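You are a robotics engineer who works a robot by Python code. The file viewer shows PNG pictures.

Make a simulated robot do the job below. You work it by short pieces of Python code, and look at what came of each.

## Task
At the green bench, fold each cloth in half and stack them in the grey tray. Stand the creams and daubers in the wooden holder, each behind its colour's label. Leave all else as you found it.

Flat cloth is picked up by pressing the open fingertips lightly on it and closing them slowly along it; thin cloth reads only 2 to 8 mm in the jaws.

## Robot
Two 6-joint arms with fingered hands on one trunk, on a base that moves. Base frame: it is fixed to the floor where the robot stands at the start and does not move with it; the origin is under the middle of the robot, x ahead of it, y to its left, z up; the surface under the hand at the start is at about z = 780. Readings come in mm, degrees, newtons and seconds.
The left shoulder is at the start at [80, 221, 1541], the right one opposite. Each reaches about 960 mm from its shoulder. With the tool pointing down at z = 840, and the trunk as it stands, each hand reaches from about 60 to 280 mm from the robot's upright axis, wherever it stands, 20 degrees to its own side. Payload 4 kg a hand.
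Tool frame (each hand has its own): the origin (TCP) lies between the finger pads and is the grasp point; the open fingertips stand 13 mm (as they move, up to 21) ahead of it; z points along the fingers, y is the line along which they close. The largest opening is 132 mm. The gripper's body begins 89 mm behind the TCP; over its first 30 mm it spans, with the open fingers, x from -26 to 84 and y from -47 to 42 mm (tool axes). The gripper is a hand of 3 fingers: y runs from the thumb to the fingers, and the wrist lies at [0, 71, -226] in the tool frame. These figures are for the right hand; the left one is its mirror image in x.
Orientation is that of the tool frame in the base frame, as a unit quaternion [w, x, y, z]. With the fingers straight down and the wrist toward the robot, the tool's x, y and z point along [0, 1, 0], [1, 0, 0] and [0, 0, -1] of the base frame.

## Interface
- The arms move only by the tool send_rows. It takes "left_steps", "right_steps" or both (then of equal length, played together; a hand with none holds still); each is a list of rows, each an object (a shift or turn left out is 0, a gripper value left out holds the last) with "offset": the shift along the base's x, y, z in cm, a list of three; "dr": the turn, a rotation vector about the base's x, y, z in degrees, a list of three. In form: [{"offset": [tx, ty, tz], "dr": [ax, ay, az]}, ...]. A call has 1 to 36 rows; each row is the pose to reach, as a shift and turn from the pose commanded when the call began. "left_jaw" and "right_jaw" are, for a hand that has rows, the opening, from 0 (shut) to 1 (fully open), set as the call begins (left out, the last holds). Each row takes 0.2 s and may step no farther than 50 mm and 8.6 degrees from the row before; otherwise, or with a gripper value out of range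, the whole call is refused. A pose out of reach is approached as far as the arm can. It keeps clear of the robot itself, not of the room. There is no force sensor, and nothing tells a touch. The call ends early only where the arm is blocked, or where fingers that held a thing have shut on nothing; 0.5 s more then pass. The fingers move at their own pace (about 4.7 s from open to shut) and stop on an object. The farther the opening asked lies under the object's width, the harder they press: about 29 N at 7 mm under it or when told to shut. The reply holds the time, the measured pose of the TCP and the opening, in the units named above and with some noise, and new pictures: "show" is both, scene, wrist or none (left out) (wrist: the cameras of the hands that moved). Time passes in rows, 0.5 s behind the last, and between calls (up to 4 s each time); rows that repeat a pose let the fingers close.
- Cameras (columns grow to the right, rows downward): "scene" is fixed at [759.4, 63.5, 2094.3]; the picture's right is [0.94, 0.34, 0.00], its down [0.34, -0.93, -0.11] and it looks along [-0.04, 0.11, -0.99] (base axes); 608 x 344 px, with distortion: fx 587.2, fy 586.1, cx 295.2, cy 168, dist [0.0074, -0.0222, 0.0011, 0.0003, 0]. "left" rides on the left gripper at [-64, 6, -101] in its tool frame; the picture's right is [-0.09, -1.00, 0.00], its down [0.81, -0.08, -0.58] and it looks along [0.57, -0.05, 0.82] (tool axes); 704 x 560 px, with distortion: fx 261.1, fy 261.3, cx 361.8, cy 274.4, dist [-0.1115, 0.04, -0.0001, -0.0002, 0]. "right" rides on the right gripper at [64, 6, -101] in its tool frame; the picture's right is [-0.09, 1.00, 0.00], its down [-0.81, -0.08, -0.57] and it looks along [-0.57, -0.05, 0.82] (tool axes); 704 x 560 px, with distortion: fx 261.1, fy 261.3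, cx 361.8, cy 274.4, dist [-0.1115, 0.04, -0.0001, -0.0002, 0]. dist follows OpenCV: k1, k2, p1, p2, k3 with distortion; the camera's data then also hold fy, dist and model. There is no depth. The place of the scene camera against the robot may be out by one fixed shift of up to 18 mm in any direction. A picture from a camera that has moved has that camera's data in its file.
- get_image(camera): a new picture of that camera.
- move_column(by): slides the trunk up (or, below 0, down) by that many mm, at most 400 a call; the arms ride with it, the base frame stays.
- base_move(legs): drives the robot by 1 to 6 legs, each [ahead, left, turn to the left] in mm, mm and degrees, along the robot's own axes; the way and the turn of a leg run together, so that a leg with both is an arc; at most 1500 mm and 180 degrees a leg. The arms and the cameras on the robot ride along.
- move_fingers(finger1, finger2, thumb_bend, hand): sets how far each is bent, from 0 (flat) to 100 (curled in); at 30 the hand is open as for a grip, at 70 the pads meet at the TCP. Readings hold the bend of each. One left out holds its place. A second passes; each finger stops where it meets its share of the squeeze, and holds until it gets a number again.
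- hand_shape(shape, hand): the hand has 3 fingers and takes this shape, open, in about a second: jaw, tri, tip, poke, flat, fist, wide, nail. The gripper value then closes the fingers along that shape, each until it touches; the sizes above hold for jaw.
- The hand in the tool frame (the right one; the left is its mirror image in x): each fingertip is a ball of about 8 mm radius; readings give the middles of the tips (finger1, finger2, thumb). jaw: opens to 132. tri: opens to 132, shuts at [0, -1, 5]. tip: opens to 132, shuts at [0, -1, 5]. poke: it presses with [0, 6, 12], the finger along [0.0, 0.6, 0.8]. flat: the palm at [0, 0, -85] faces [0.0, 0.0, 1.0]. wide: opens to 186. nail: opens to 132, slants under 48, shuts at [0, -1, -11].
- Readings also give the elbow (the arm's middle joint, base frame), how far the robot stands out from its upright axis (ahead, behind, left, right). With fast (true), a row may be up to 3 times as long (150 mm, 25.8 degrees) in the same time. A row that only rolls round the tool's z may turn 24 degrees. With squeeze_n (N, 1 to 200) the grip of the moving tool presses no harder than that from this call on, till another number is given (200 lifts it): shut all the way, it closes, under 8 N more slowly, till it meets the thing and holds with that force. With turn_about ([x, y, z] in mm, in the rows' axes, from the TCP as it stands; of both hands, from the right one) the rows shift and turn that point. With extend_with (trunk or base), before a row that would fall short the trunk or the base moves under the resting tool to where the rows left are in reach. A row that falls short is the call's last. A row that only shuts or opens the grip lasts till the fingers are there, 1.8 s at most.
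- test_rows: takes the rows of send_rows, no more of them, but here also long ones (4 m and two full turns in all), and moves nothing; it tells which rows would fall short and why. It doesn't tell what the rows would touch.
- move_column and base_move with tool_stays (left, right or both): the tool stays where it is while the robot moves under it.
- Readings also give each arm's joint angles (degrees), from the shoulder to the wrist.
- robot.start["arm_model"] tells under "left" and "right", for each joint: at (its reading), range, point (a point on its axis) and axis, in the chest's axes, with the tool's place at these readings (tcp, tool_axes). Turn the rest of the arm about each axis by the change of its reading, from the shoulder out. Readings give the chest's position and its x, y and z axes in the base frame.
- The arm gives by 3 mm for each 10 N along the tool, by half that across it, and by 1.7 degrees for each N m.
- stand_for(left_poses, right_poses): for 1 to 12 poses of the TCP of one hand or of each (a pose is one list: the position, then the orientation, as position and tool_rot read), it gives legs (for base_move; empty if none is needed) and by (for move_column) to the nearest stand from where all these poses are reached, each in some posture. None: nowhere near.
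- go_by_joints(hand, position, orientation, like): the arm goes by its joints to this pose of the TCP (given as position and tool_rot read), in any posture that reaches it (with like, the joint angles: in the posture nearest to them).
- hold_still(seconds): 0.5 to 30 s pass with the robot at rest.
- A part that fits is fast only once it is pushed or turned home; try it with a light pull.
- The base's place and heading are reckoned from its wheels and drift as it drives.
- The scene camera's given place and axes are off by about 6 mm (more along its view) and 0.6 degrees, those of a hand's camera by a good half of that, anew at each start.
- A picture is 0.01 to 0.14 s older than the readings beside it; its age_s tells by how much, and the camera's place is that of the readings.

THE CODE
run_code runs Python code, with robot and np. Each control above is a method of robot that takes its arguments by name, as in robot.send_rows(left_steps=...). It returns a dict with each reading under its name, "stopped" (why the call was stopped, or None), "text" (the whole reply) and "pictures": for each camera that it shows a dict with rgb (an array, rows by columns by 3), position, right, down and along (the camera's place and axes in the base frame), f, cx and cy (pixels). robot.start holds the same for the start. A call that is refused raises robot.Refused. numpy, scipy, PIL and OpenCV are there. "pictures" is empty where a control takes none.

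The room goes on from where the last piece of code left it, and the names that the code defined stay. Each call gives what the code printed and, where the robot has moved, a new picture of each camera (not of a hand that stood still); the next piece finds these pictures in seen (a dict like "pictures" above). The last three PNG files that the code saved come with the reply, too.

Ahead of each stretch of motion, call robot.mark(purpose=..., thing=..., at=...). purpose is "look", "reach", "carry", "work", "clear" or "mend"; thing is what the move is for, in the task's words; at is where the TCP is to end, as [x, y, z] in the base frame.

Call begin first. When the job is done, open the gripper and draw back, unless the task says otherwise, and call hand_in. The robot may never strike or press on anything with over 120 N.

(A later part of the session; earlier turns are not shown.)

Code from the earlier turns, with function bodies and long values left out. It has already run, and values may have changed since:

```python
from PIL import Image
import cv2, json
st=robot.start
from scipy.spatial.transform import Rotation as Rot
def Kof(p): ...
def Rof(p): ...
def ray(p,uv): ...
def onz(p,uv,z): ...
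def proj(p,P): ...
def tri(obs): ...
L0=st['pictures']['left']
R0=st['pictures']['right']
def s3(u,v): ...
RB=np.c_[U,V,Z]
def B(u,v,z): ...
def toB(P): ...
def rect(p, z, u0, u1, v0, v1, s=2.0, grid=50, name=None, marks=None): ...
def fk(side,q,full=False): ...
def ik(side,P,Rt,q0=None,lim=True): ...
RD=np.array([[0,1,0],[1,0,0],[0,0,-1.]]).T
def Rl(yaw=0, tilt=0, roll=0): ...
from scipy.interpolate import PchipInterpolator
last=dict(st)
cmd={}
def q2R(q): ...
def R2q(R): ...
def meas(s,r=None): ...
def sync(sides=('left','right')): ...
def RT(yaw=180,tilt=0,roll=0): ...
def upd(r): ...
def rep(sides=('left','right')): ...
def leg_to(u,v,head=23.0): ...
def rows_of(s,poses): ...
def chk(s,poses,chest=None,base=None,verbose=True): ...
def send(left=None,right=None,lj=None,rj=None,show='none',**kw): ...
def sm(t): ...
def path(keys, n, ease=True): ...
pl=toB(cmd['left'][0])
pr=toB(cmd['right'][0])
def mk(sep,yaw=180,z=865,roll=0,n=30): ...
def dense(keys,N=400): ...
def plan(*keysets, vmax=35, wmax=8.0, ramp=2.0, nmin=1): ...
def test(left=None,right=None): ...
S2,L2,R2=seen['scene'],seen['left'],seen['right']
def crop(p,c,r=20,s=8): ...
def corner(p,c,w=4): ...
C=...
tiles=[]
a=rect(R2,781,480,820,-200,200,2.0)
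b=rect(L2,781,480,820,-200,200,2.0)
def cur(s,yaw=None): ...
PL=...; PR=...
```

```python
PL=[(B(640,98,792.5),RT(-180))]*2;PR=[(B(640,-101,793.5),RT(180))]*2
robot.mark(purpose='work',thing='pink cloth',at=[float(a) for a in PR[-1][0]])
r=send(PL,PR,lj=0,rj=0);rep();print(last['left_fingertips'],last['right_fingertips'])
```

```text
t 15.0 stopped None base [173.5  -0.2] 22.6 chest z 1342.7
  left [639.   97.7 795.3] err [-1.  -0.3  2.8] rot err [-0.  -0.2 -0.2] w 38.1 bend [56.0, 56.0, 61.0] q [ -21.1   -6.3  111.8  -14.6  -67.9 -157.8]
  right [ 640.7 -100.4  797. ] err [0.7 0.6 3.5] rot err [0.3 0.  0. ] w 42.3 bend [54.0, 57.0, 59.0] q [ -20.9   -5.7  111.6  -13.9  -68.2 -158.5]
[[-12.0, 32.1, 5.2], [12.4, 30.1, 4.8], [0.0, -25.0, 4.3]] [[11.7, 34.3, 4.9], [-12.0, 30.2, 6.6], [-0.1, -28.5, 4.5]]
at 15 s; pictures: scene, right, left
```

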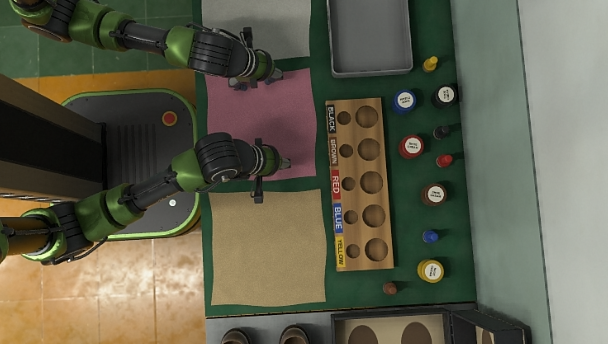

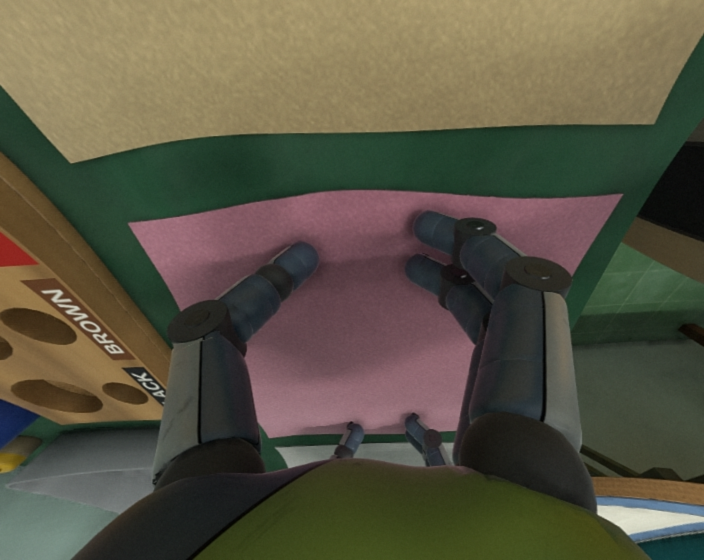

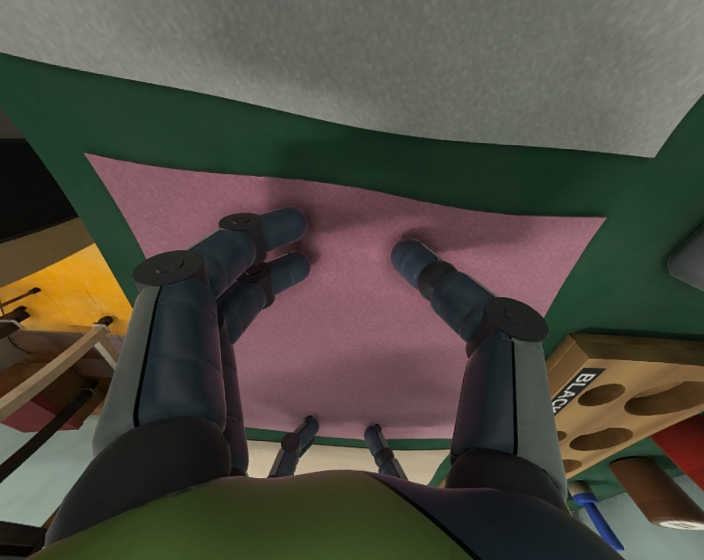

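```python
PL=[(B(640,98,794),RT(-180))]*6;PR=[(B(640,-101,795.5),RT(180))]*6
r=send(PL,PR,lj=0,rj=0);rep();print(last['left_fingertips'],last['right_fingertips'])
```

```text
t 17.9 stopped None base [173.5  -0.2] 22.6 chest z 1342.6
  left [640.   98.  795.7] err [-0.   0.   1.7] rot err [ 0.  -0.3 -0.2] w 0.7 bend [70.0, 71.0, 76.0] q [ -21.2   -6.4  112.   -14.8  -67.9 -157.8]
  right [ 640.1 -101.1  795.4] err [ 0.1 -0.1 -0.1] rot err [-0.2  0.1  0. ] w 7.3 bend [63.0, 64.0, 71.0] q [ -21.1   -5.9  111.6  -14.3  -68.2 -158.5]
[[-11.7, 9.3, 2.7], [12.4, 6.4, 2.5], [0.2, 8.4, -3.3]] [[12.2, 21.2, 3.5], [-12.5, 18.7, 4.8], [0.5, 9.9, -2.1]]
at 18 s; pictures: scene, right, left
```

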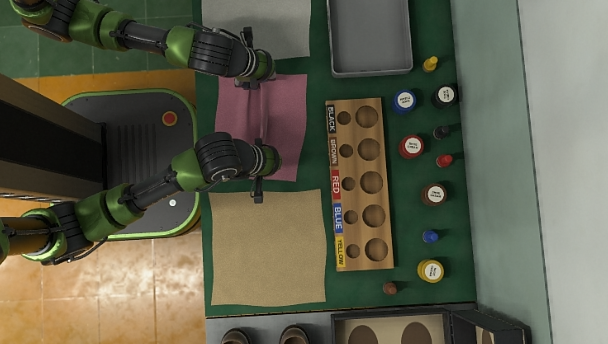

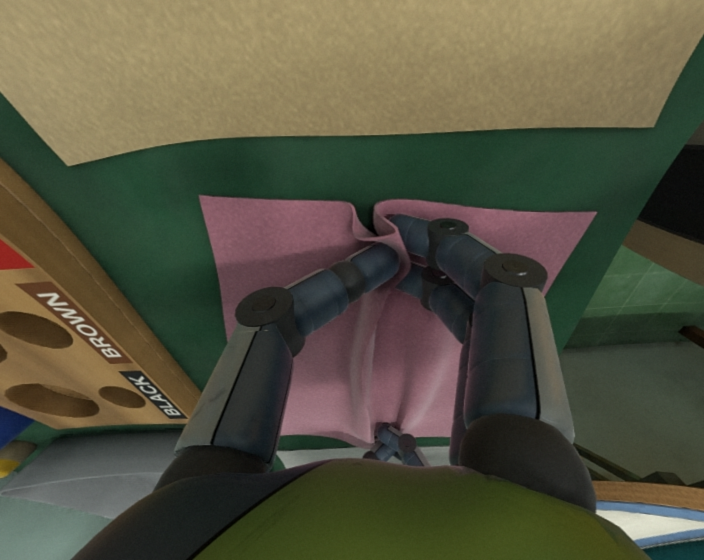

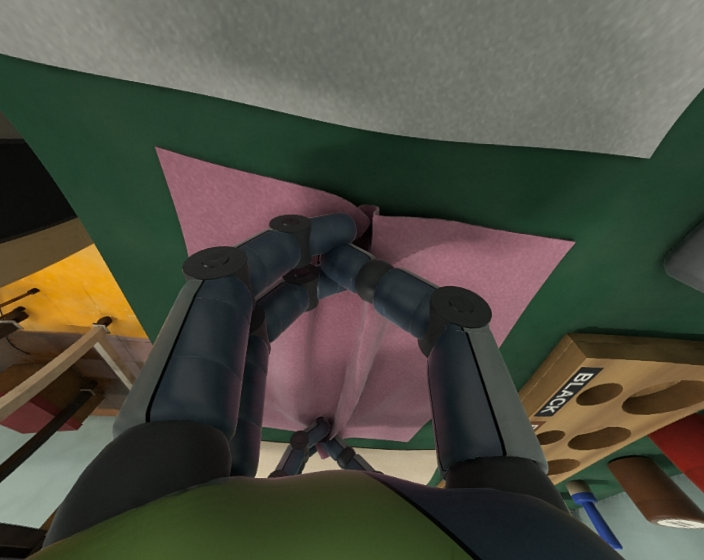

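```python
L3,R3=seen['left'],seen['right']
def zoom(p,x0,y0,x1,y1,s=4,g=1.0):
    im=p['rgb'][y0:y1,x0:x1].astype(np.float32)/255
    return (np.clip(cv2.resize(im,None,fx=s,fy=s,interpolation=cv2.INTER_CUBIC),0,1)**g*255).astype(np.uint8)
Image.fromarray(np.hstack([zoom(L3,270,170,450,350,4,.6),zoom(R3,290,170,470,350,4,.6)])).save('a.png')
Image.fromarray(np.hstack([zoom(R3,340,390,440,480,7,.6),zoom(L3,275,390,375,480,7,.6)])).save('b.png')
Image.fromarray(zoom(seen['scene'],190,30,340,210,6)).save('c.png')
```

```text
at 18 s; pictures: a.png, b.png, c.png
```

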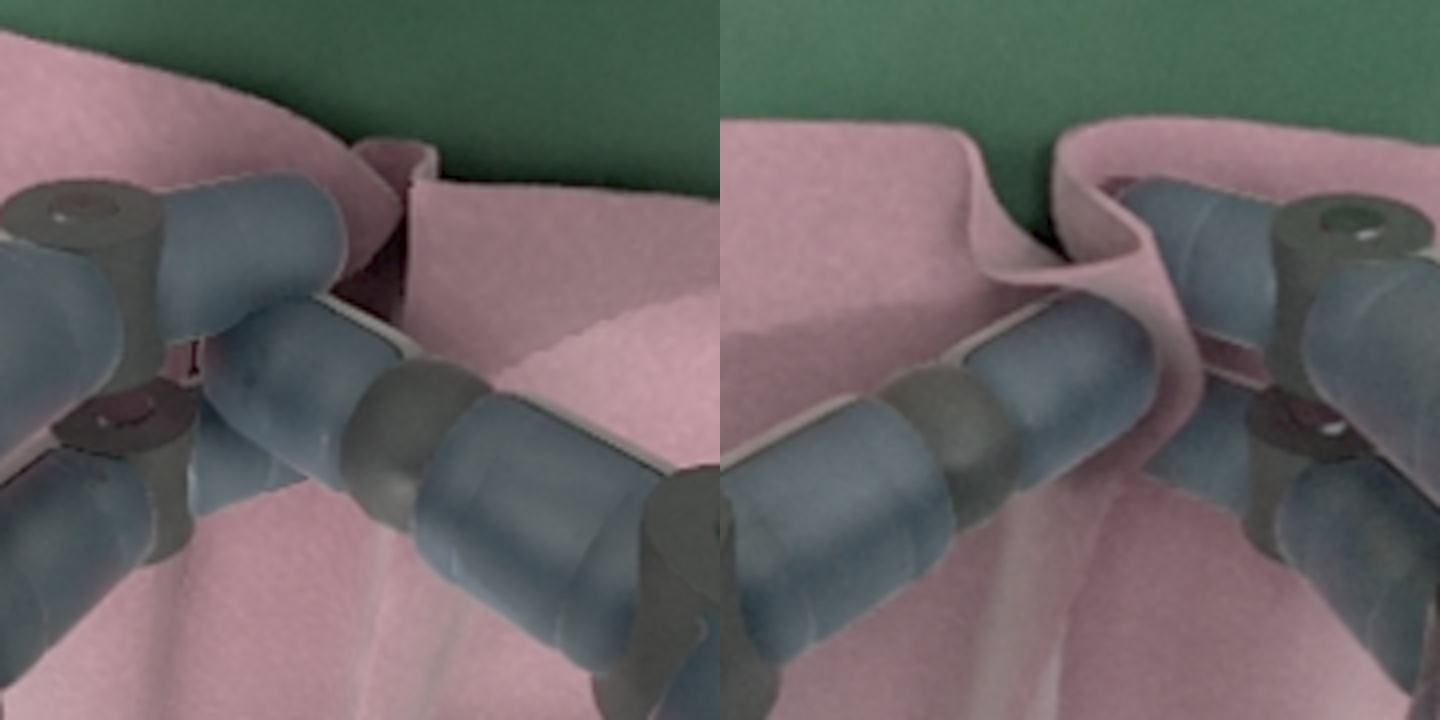

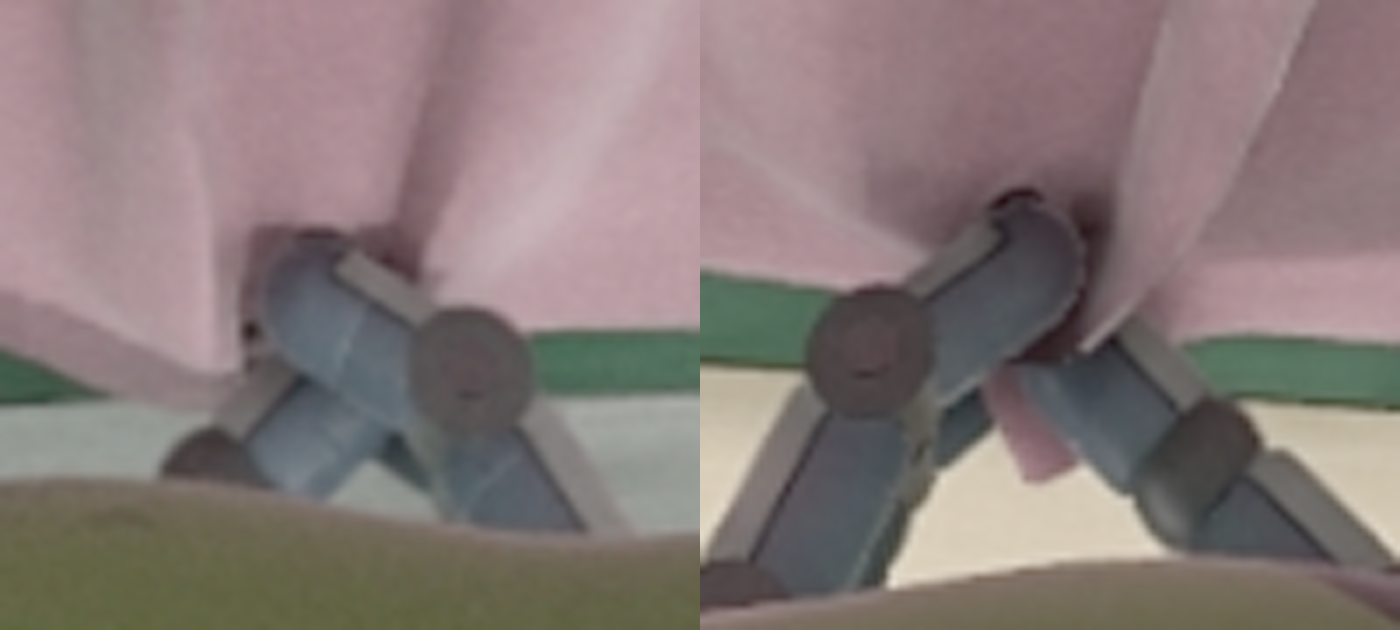

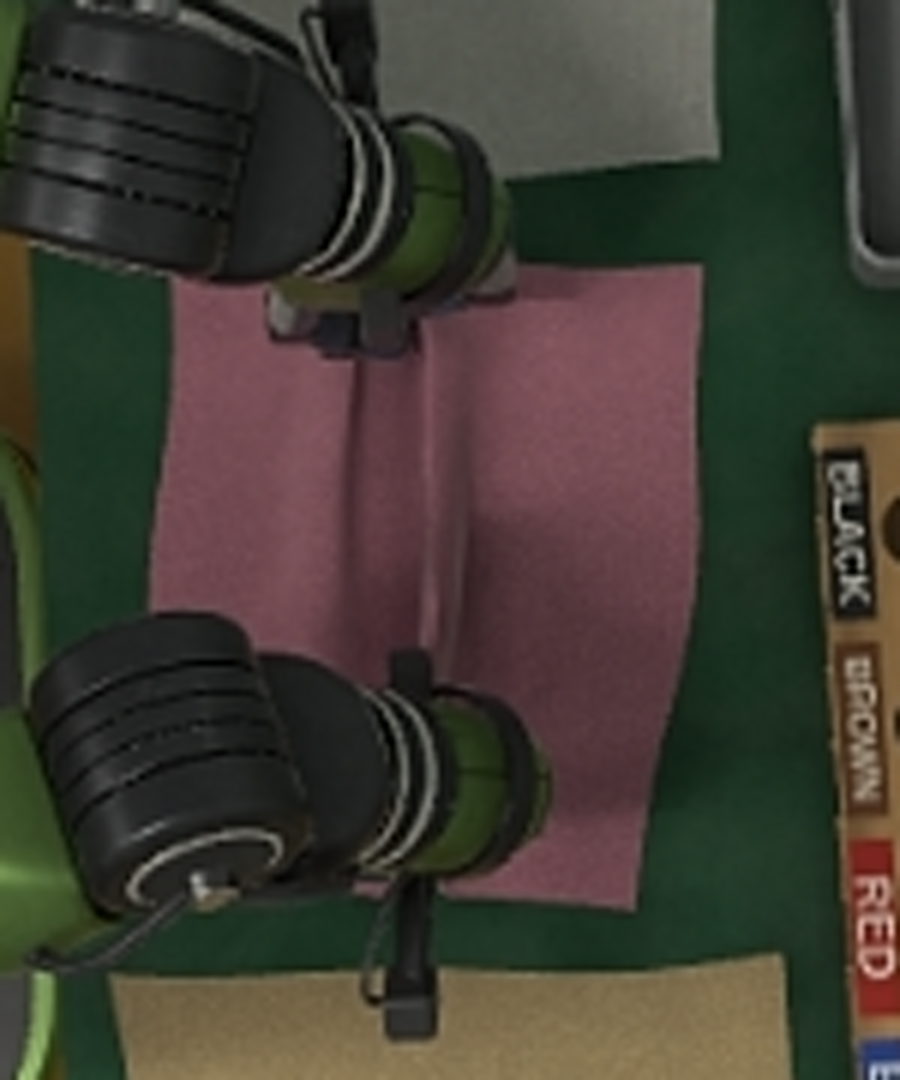

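```python
PL=[(B(640,98,z),RT(-180)) for z in (798,805,815,825)];PR=[(B(640,-101,z),RT(180)) for z in (798,805,815,825)]
robot.mark(purpose='work',thing='pink cloth',at=[float(a) for a in B(640,-101,925)])
r=send(PL,PR);rep();print(last['left_fingertips'],last['right_fingertips'])
```

```text
t 19.5 stopped None base [173.5  -0.2] 22.6 chest z 1342.6
  left [639.6  97.9 824.6] err [-0.4 -0.1 -0.4] rot err [ 0.  -0.3 -0.2] w 0.0 bend [71.0, 71.0, 75.0] q [ -21.2   -5.6  116.2  -14.3  -72.7 -159. ]
  right [ 639.7 -101.   824.6] err [-0.3  0.  -0.4] rot err [-0.1  0.1  0. ] w 6.3 bend [63.0, 64.0, 70.0] q [ -21.2   -5.1  115.8  -13.9  -73.1 -159.7]
[[-11.3, 7.6, 2.6], [12.4, 6.4, 2.5], [-0.1, 6.9, -2.7]] [[12.2, 19.6, 3.9], [-12.5, 18.7, 4.8], [0.5, 9.9, -2.1]]
at 20 s; pictures: scene, right, left
```

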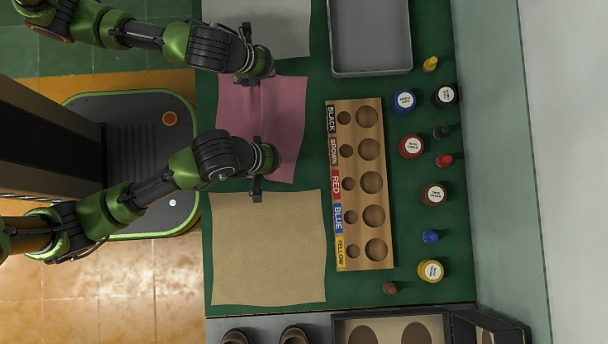

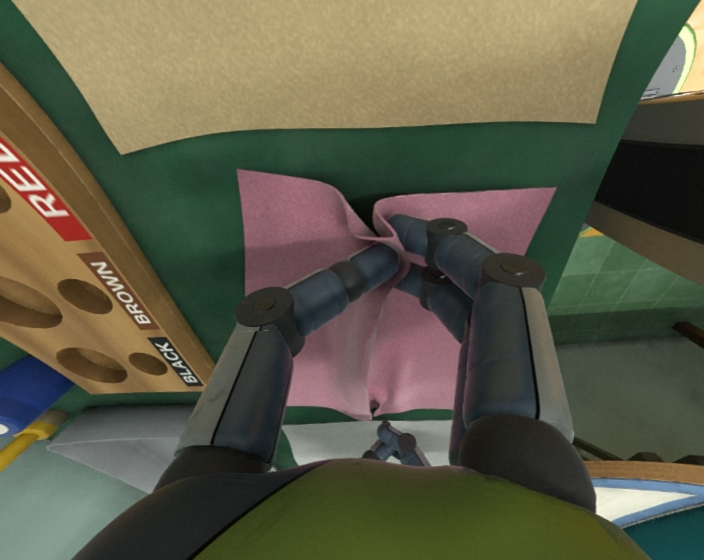

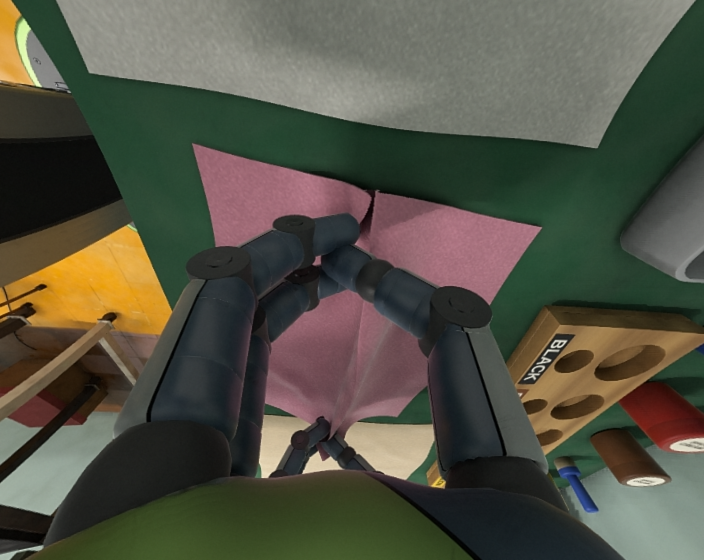

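```python
L4,R4,S4=seen['left'],seen['right'],seen['scene']
a=rect(R4,782,500,800,-180,180,2.4,grid=20);b=rect(L4,782,500,800,-180,180,2.4,grid=20)
Image.fromarray(np.hstack([b,a])).save('a.png')
Image.fromarray(np.hstack([zoom(L4,300,160,450,310,5,.6),zoom(R4,300,330,450,480,5,.6)])).save('b.png')
Image.fromarray(zoom(seen['scene'],190,30,340,210,6)).save('c.png')
for nm,p,uvs in (('L3',L3,((156,148),(575,241),(373,215))),('R3',R3,((200,196),(597,212),(351,203),(378,203))),('L4',L4,((193,144),(541,227),(376,192))),('R4',R4,((238,170),(556,188)))):
    print(nm,[toB(onz(p,uv,782)) for uv in uvs])
```

```text
L3 [array([548.5, 139. , 782. ]), array([751., 113., 782.]), array([643.2, 115.9, 782. ])]
R3 [array([ 711.8, -135.8,  782. ]), array([ 523.4, -111.5,  782. ]), array([ 643. , -124.8,  782. ]), array([ 630.8, -123.7,  782. ])]
L4 [array([547.8, 136. , 782. ]), array([751.5, 107.2, 782. ]), array([645.5, 117.7, 782. ])]
R4 [array([ 703.6, -139.5,  782. ]), array([ 526.5, -114.7,  782. ])]
at 20 s; pictures: a.png, b.png, c.png
```

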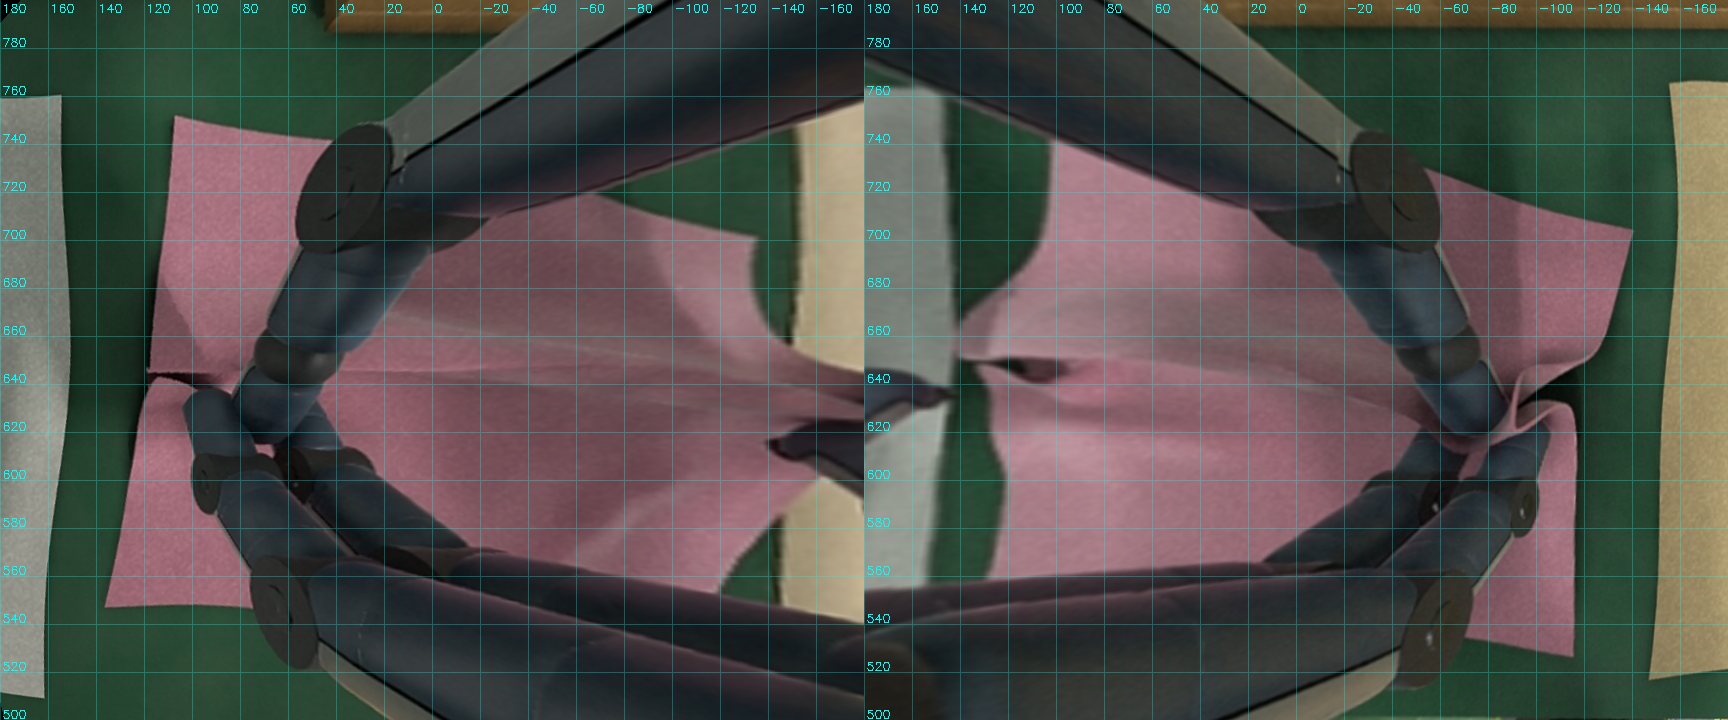

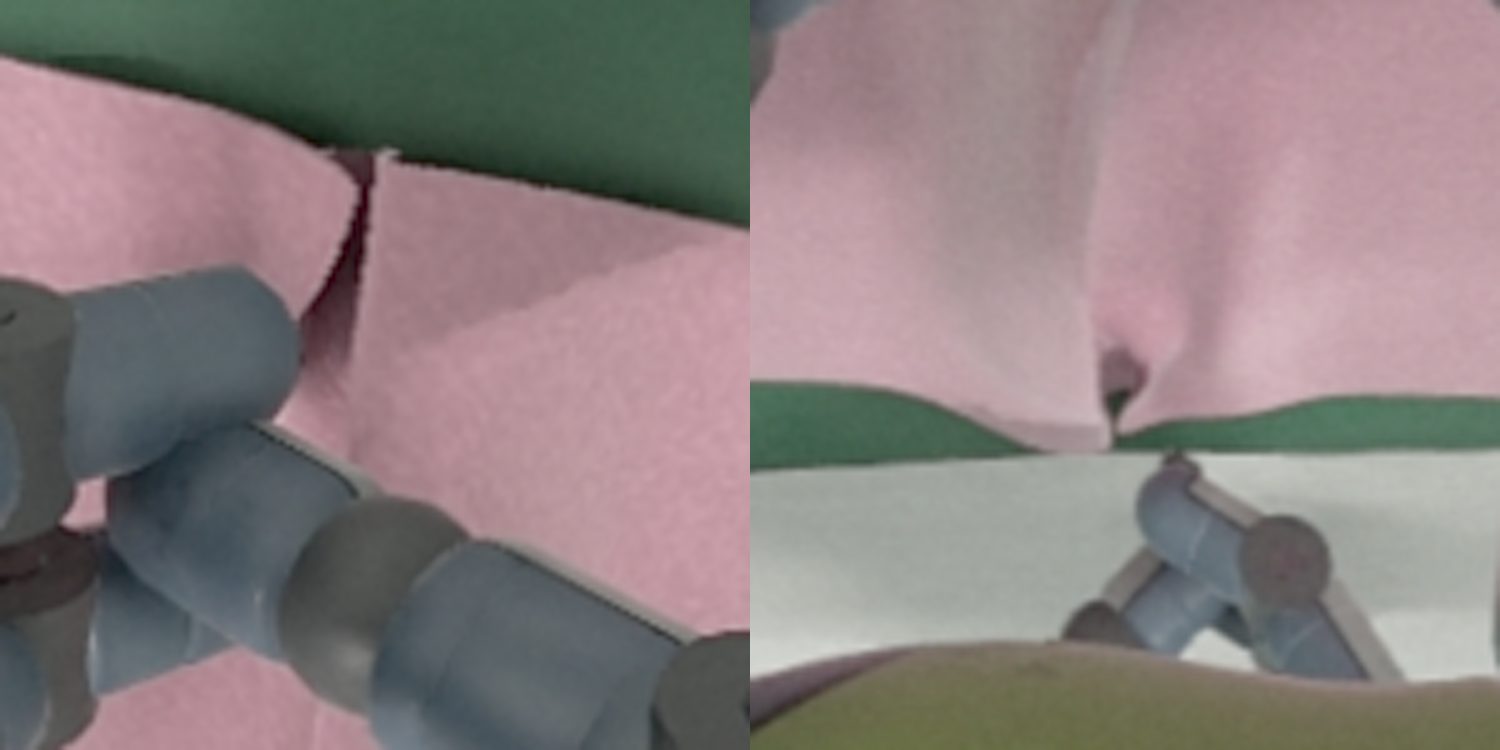

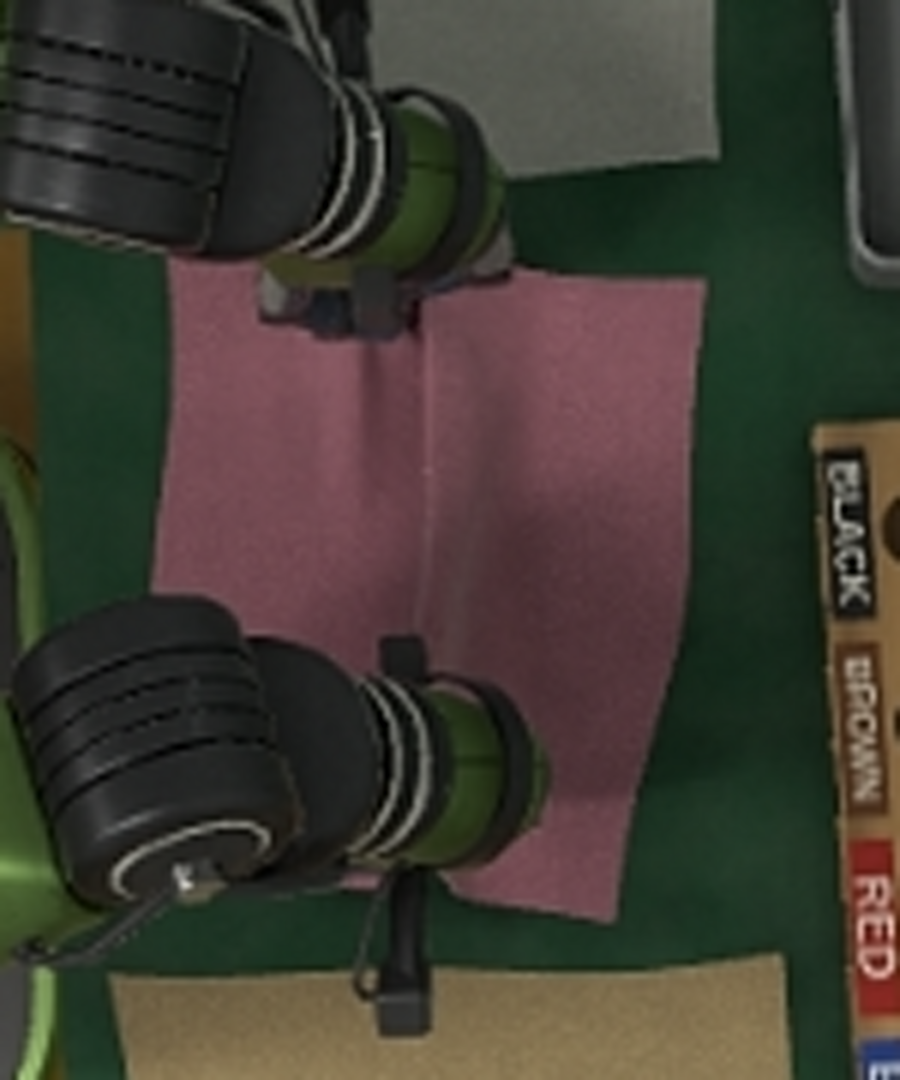

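```python
robot.mark(purpose='mend',thing='pink cloth',at=[float(a) for a in B(648,92,794.5)])
PL=[(B(u,v,z),RT(-184)) for u,v,z in ((643,96,824),(646,94,823),(648,92,821),(648,92,817),(648,92,811),(648,92,804),(648,92,798),(648,92,794.5))]
r=send(left=PL,lj=30/132,show='wrist');rep(['left']);print(last['left_fingertips'])
Image.fromarray(r['pictures']['left']['rgb']).save('a.png')
```

```text
t 21.6 stopped None base [173.5  -0.2] 22.6 chest z 1342.7
  left [647.8  91.7 795.3] err [-0.2 -0.3  0.8] rot err [-0.  -0.2 -0.2] w 29.7 bend [61.0, 61.0, 61.0] q [ -20.8   -5.1  110.8  -11.8  -67.  -162.2]
[[-11.8, 23.3, 4.9], [11.7, 22.5, 5.0], [0.3, -24.3, 3.6]]
at 22 s; pictures: scene, left, a.png
```

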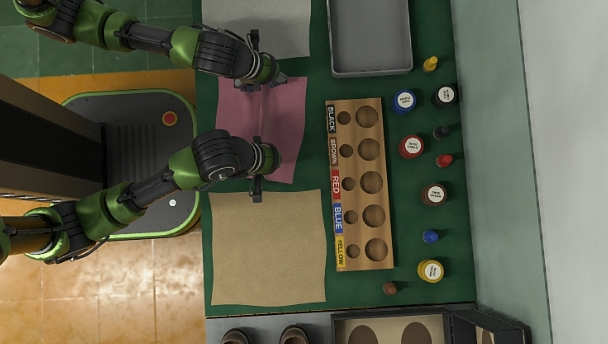

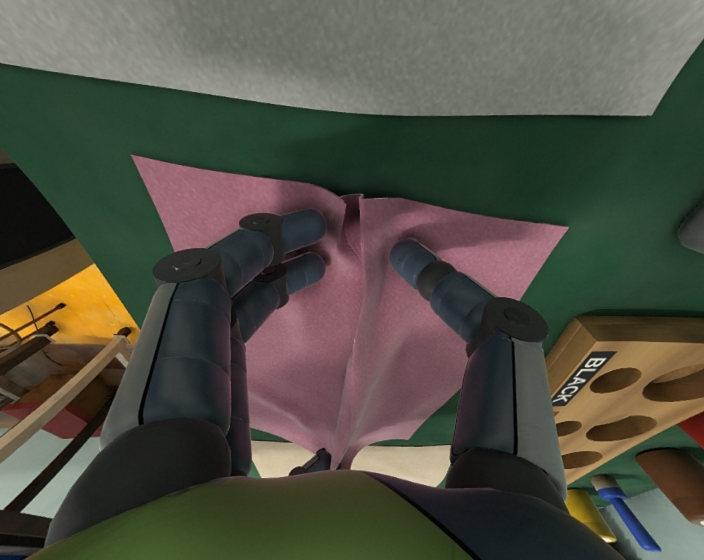

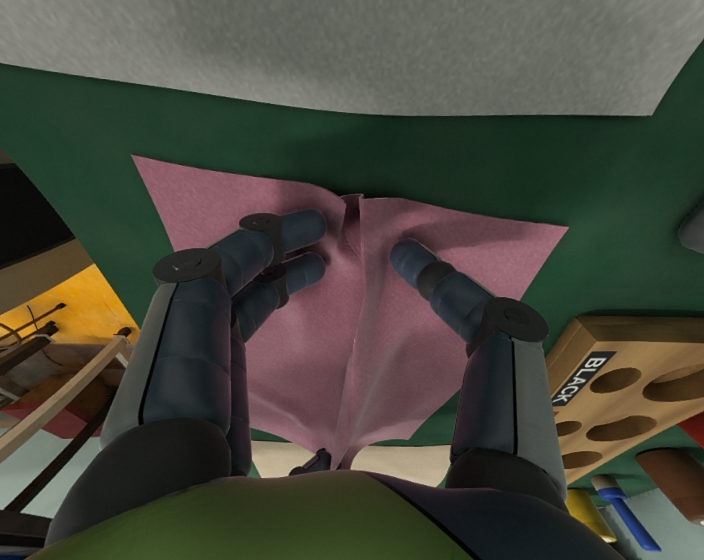

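```python
r=send(left=[cmd['left']]*5,lj=0);rep(['left']);print(last['left_fingertips'])
```

```text
t 24.1 stopped None base [173.5  -0.2] 22.6 chest z 1342.6
  left [648.   91.5 794.4] err [-0.  -0.5 -0.1] rot err [-0.1 -0.2 -0. ] w 2.4 bend [69.0, 69.0, 71.0] q [ -20.8   -5.2  110.6  -11.8  -66.9 -162.1]
[[-12.9, 11.6, 2.6], [11.6, 10.6, 3.2], [-0.4, -1.2, 2.6]]
at 24 s; pictures: scene, left
```

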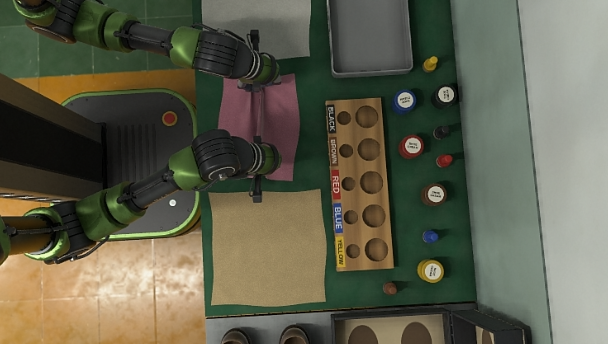

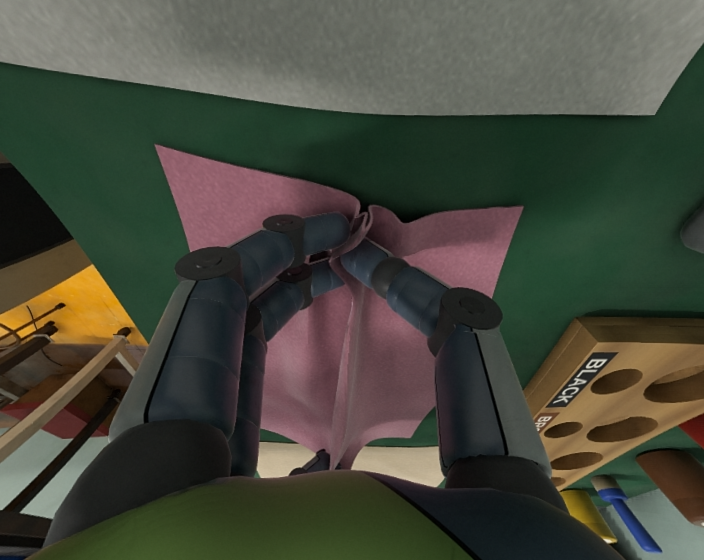

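```python
PL,PR=plan([(0,*cur('left')),(.3,648,93,835,-182,0,0),(1,655,96,950,-180,0,0)],[(0,*cur('right')),(.3,648,-100,842,180,0,0),(1,664,-97,950,180,0,0)],vmax=20,ramp=2)
if test(PL,PR):
    robot.mark(purpose='work',thing='pink cloth',at=[float(a) for a in PR[-1][0]])
    r=send(PL,PR);rep();print(last['left_fingertips'],last['right_fingertips'])
```

```text
t 27.0 stopped None base [173.5  -0.2] 22.6 chest z 1342.6
  left [654.8  95.9 950.1] err [-0.2 -0.1  0.1] rot err [ 0.1 -0.1 -0.2] w 2.4 bend [69.0, 69.0, 71.0] q [ -20.6    5.3  127.3  -13.4  -94.2 -164.8]
  right [664.  -96.9 949.3] err [ 0.   0.1 -0.7] rot err [-0.1  0.1 -0.2] w 6.3 bend [63.0, 64.0, 70.0] q [ -20.5    6.8  125.2  -12.9  -93.8 -165.2]
[[-12.9, 11.6, 2.6], [11.6, 10.6, 3.2], [-0.4, -1.2, 2.6]] [[12.2, 19.6, 3.9], [-12.5, 18.7, 4.8], [0.5, 9.9, -2.1]]
at 27 s; pictures: scene, right, left
```

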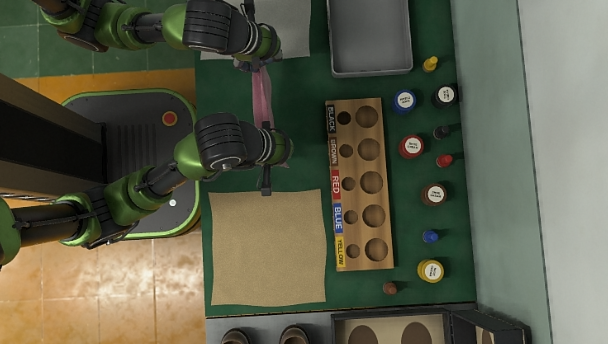

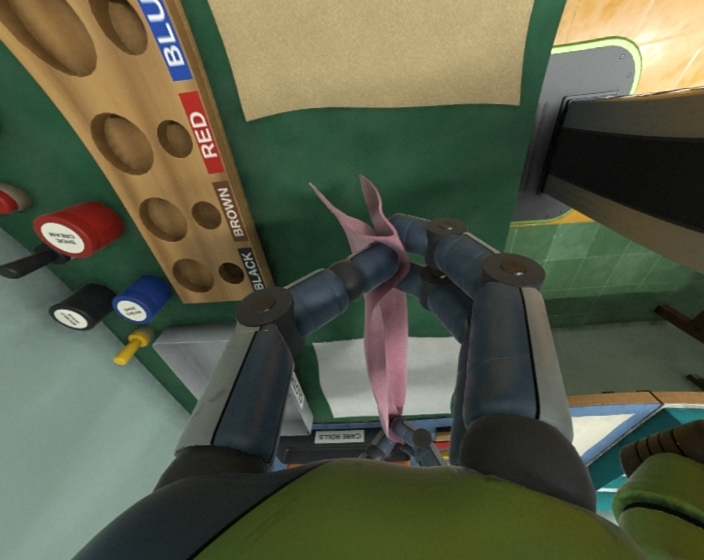

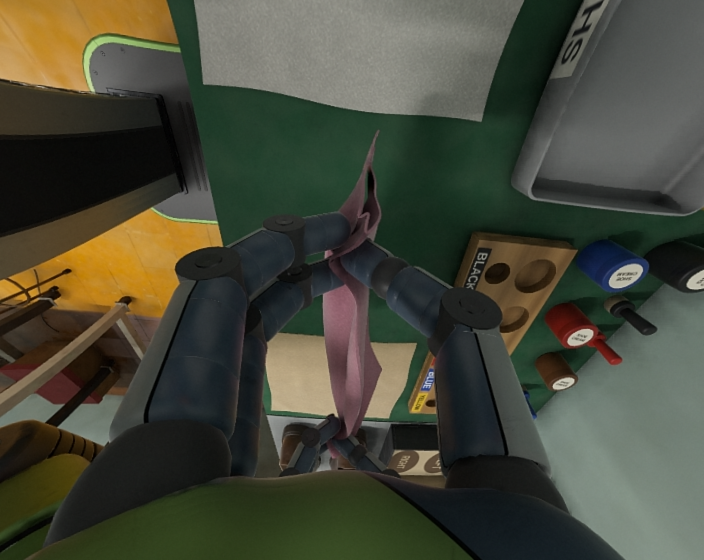

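```python
L5,R5,S5=seen['left'],seen['right'],seen['scene']
X,e=tri([(R5,(309,183)),(L5,(382,370))]);print('far right corner',toB(X),e)
Image.fromarray(np.hstack([zoom(L5,300,110,420,460,3,.6),zoom(R5,290,110,410+20,460,3,.6)])).save('a.png')
lg=leg_to(182,246);print(lg)
robot.mark(purpose='carry',thing='pink cloth',at=[float(a) for a in B(960,150,900)])
r=upd(robot.base_move(legs=[lg]));sync();rep()
```

```text
far right corner [ 699.8 -112.5  861.2] [1.1369804443689087, 1.1369804443689966]
[7.630421173288527, 246.2413415714266, 0.3999999999999986]
t 29.4 stopped None base [178.6 243.1] 23.1 chest z 1342.6
  left [660.8 345.5 949.7] err [0. 0. 0.] rot err [0. 0. 0.] w 2.4 bend [69.0, 69.0, 71.0] q [ -20.6    5.3  127.3  -13.4  -94.1 -164.8]
  right [671.8 153.  949.6] err [0. 0. 0.] rot err [0. 0. 0.] w 6.3 bend [63.0, 64.0, 70.0] q [ -20.5    6.9  125.2  -13.   -93.8 -165.2]
at 29 s; pictures: scene, right, left, a.png
```

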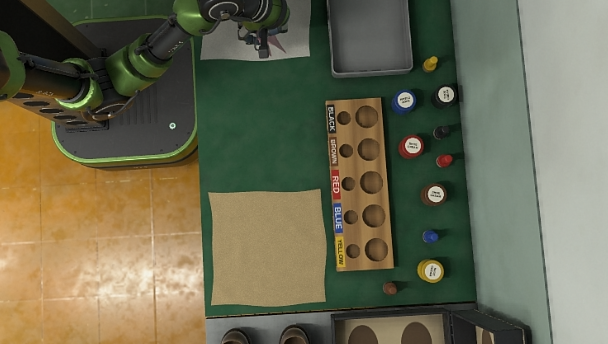

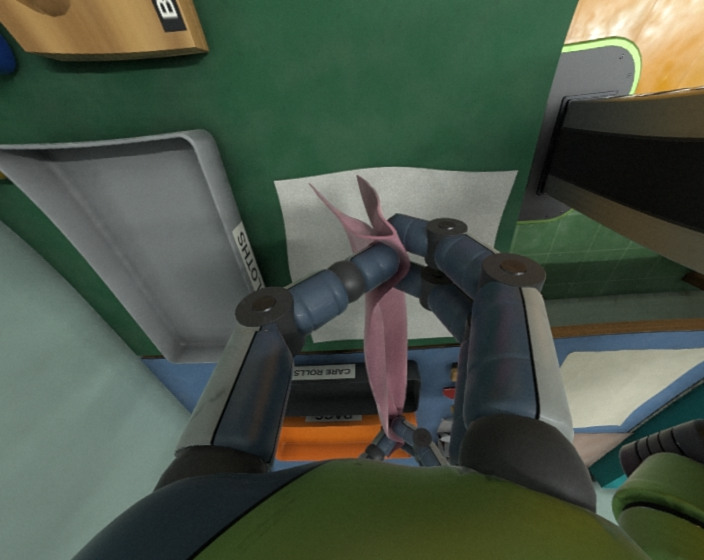

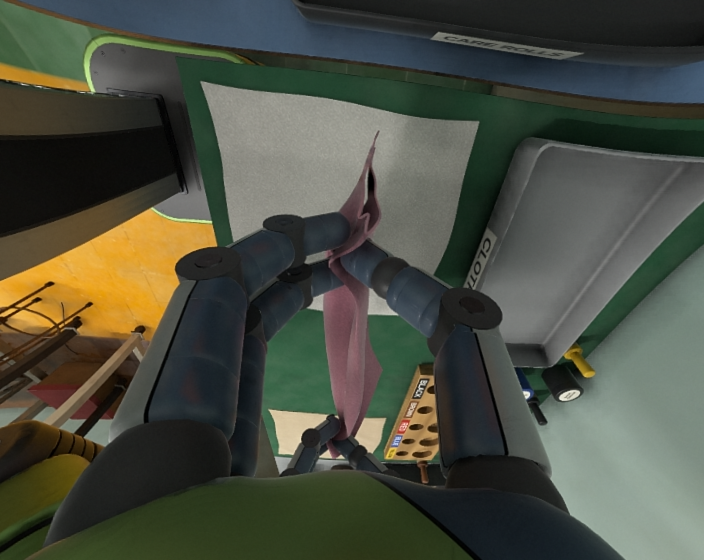

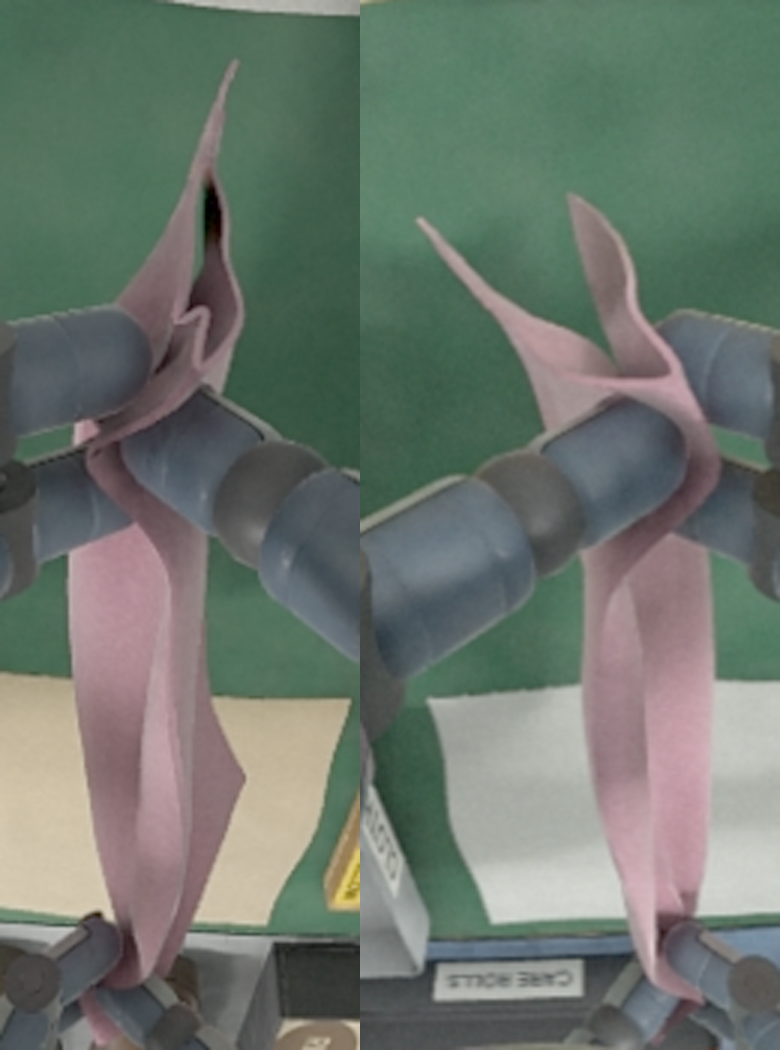

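```python
L6,R6,S6=seen['left'],seen['right'],seen['scene']
a=rect(R6,820,760,1040,60,440,2.2,grid=20);b=rect(L6,820,760,1040,60,440,2.2,grid=20)
Image.fromarray(np.hstack([b,a])).save('a.png')
a=rect(R6,782,480,1040,60,440,1.8,grid=20);b=rect(L6,782,480,1040,60,440,1.8,grid=20)
Image.fromarray(np.hstack([b,a])).save('b.png')
```

```text
at 29 s; pictures: a.png, b.png
```

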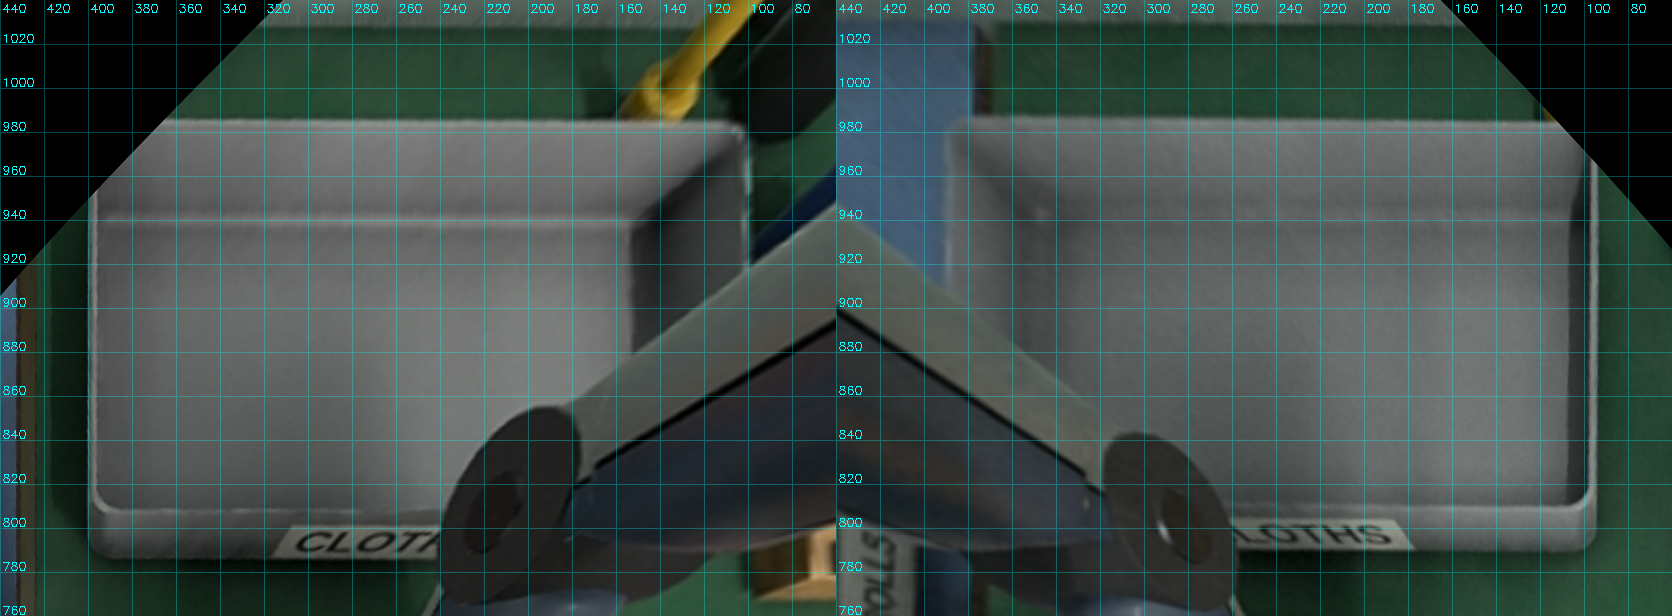

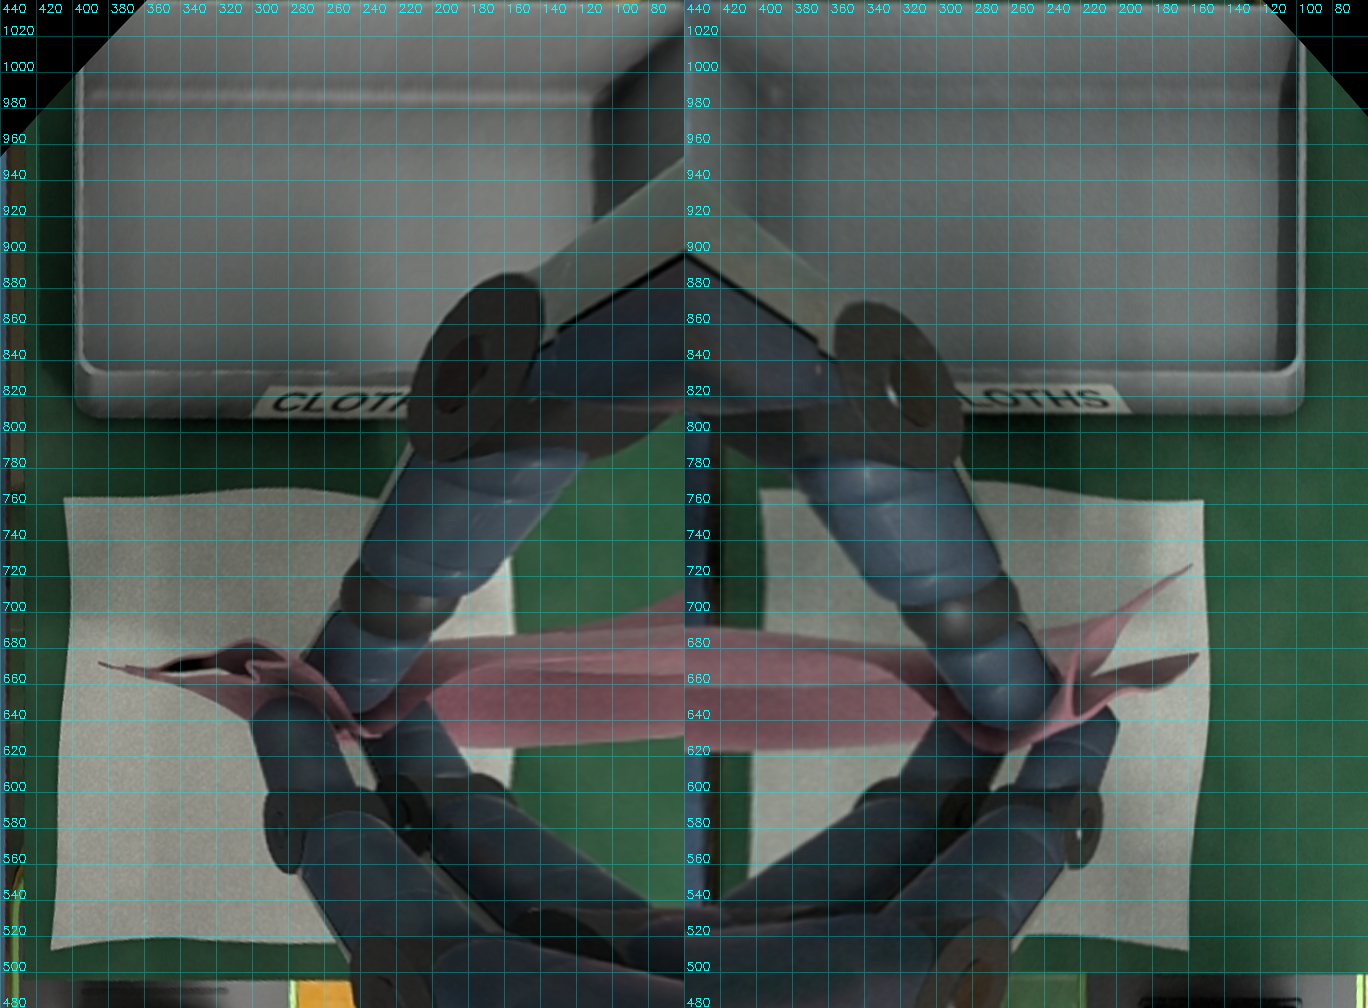

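```python
def toolcam(side):
    sg=1 if side=='right' else -1
    p=dict(R0 if side=='right' else L0);P,R=meas(side,st)
    p['position']=R.T@(np.array(p['position'])-P)
    for k in ('right','down','along'): p[k]=R.T@np.array(p[k])
    return p
TC={s:toolcam(s) for s in ('left','right')}
def onx(p,uv,x):
    d=ray(p,uv)[0];o=p['position'];return o+d*(x-o[0])/d[0]
print(TC['right']['position'],TC['right']['along'])
print('closed',onx(TC['right'],(447,227),22),onx(TC['right'],(513,269),24),onx(TC['right'],(265,303),12))
print('w52',onx(TC['right'],(475,226),22),onx(TC['right'],(537,271),24),onx(TC['right'],(187,323),12))
print('open',onx(TC['right'],(536,228),22),onx(TC['right'],(560,277),24),onx(TC['right'],(177,328),12))
def laykeys(s,v,du,zf=806,uf=880):
    y=180 if s=='right' else -180
    c=cur(s)
    return [(0,*c),(.35,800+du,(c[1]+v)/2,950,y,8,0),(.58,925+du,v,935,y,15,0),(.68,952+du,v,900,y,15,0),(.74,948+du,v,878,y,15,0),(.87,915+du,v,840,y,15,0),(1,uf+du,v,zf,y,15,0)]
kl,kr=laykeys('left',331.5,-4),laykeys('right',139,5)
PL,PR=plan(kl,kr,vmax=22,ramp=2.5)
chk('left',PL);chk('right',PR);print(test(PL,PR))
print(np.array([toB(p) for p,_ in PR]).T)
```

```text
[  64.7    6.3 -100.7] [-0.6 -0.1  0.8]
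closed [ 22.   33.6 -13.5] [ 24.   42.7 -45.3] [ 12.  -30.4 -37.5]
w52 [ 22.   43.8 -14.3] [ 24.   48.4 -47. ] [ 12.  -54.5 -45. ]
open [ 22.   64.2 -19.2] [ 24.   52.6 -50.2] [ 12.  -56.8 -47. ]
left n 23 maxstep 20.9 1.4 ikerr 0.0 qmin [ -20.1    6.1   69.   -18.2  -93.4 -166.4] qmax [ -13.6   33.5  125.9  -12.3  -44.  -157.8] end [ -15.5   20.3   76.2  -18.2  -44.  -157.8]
right n 23 maxstep 20.9 1.4 ikerr 0.0 qmin [ -20.2    7.7   68.   -15.5  -93.2 -167.4] qmax [ -11.2   34.2  123.8  -11.3  -43.  -161. ] end [ -12.8   20.8   75.4  -15.5  -43.  -161. ]
True
[[675.8 688.  708.4 729.  749.6 770.2 790.9 811.6 832.3 853.1 873.8 894.5 915.  934.7 949.6 957.  953.2 942.1 926.9 912.2 897.3 888.1 885. ]
 [152.8 152.2 151.1 150.1 149.  147.9 146.8 145.6 144.3 142.9 141.6 140.3 139.3 139.  139.  139.  139.  139.  139.  139.  139.  139.  139. ]
 [949.6 949.8 949.9 949.9 950.  950.  950.  949.9 949.1 947.7 945.6 942.9 939.1 932.7 918.1 899.  878.5 861.1 846.7 831.9 817.3 808.8 806. ]]
at 34 s; pictures: scene
```

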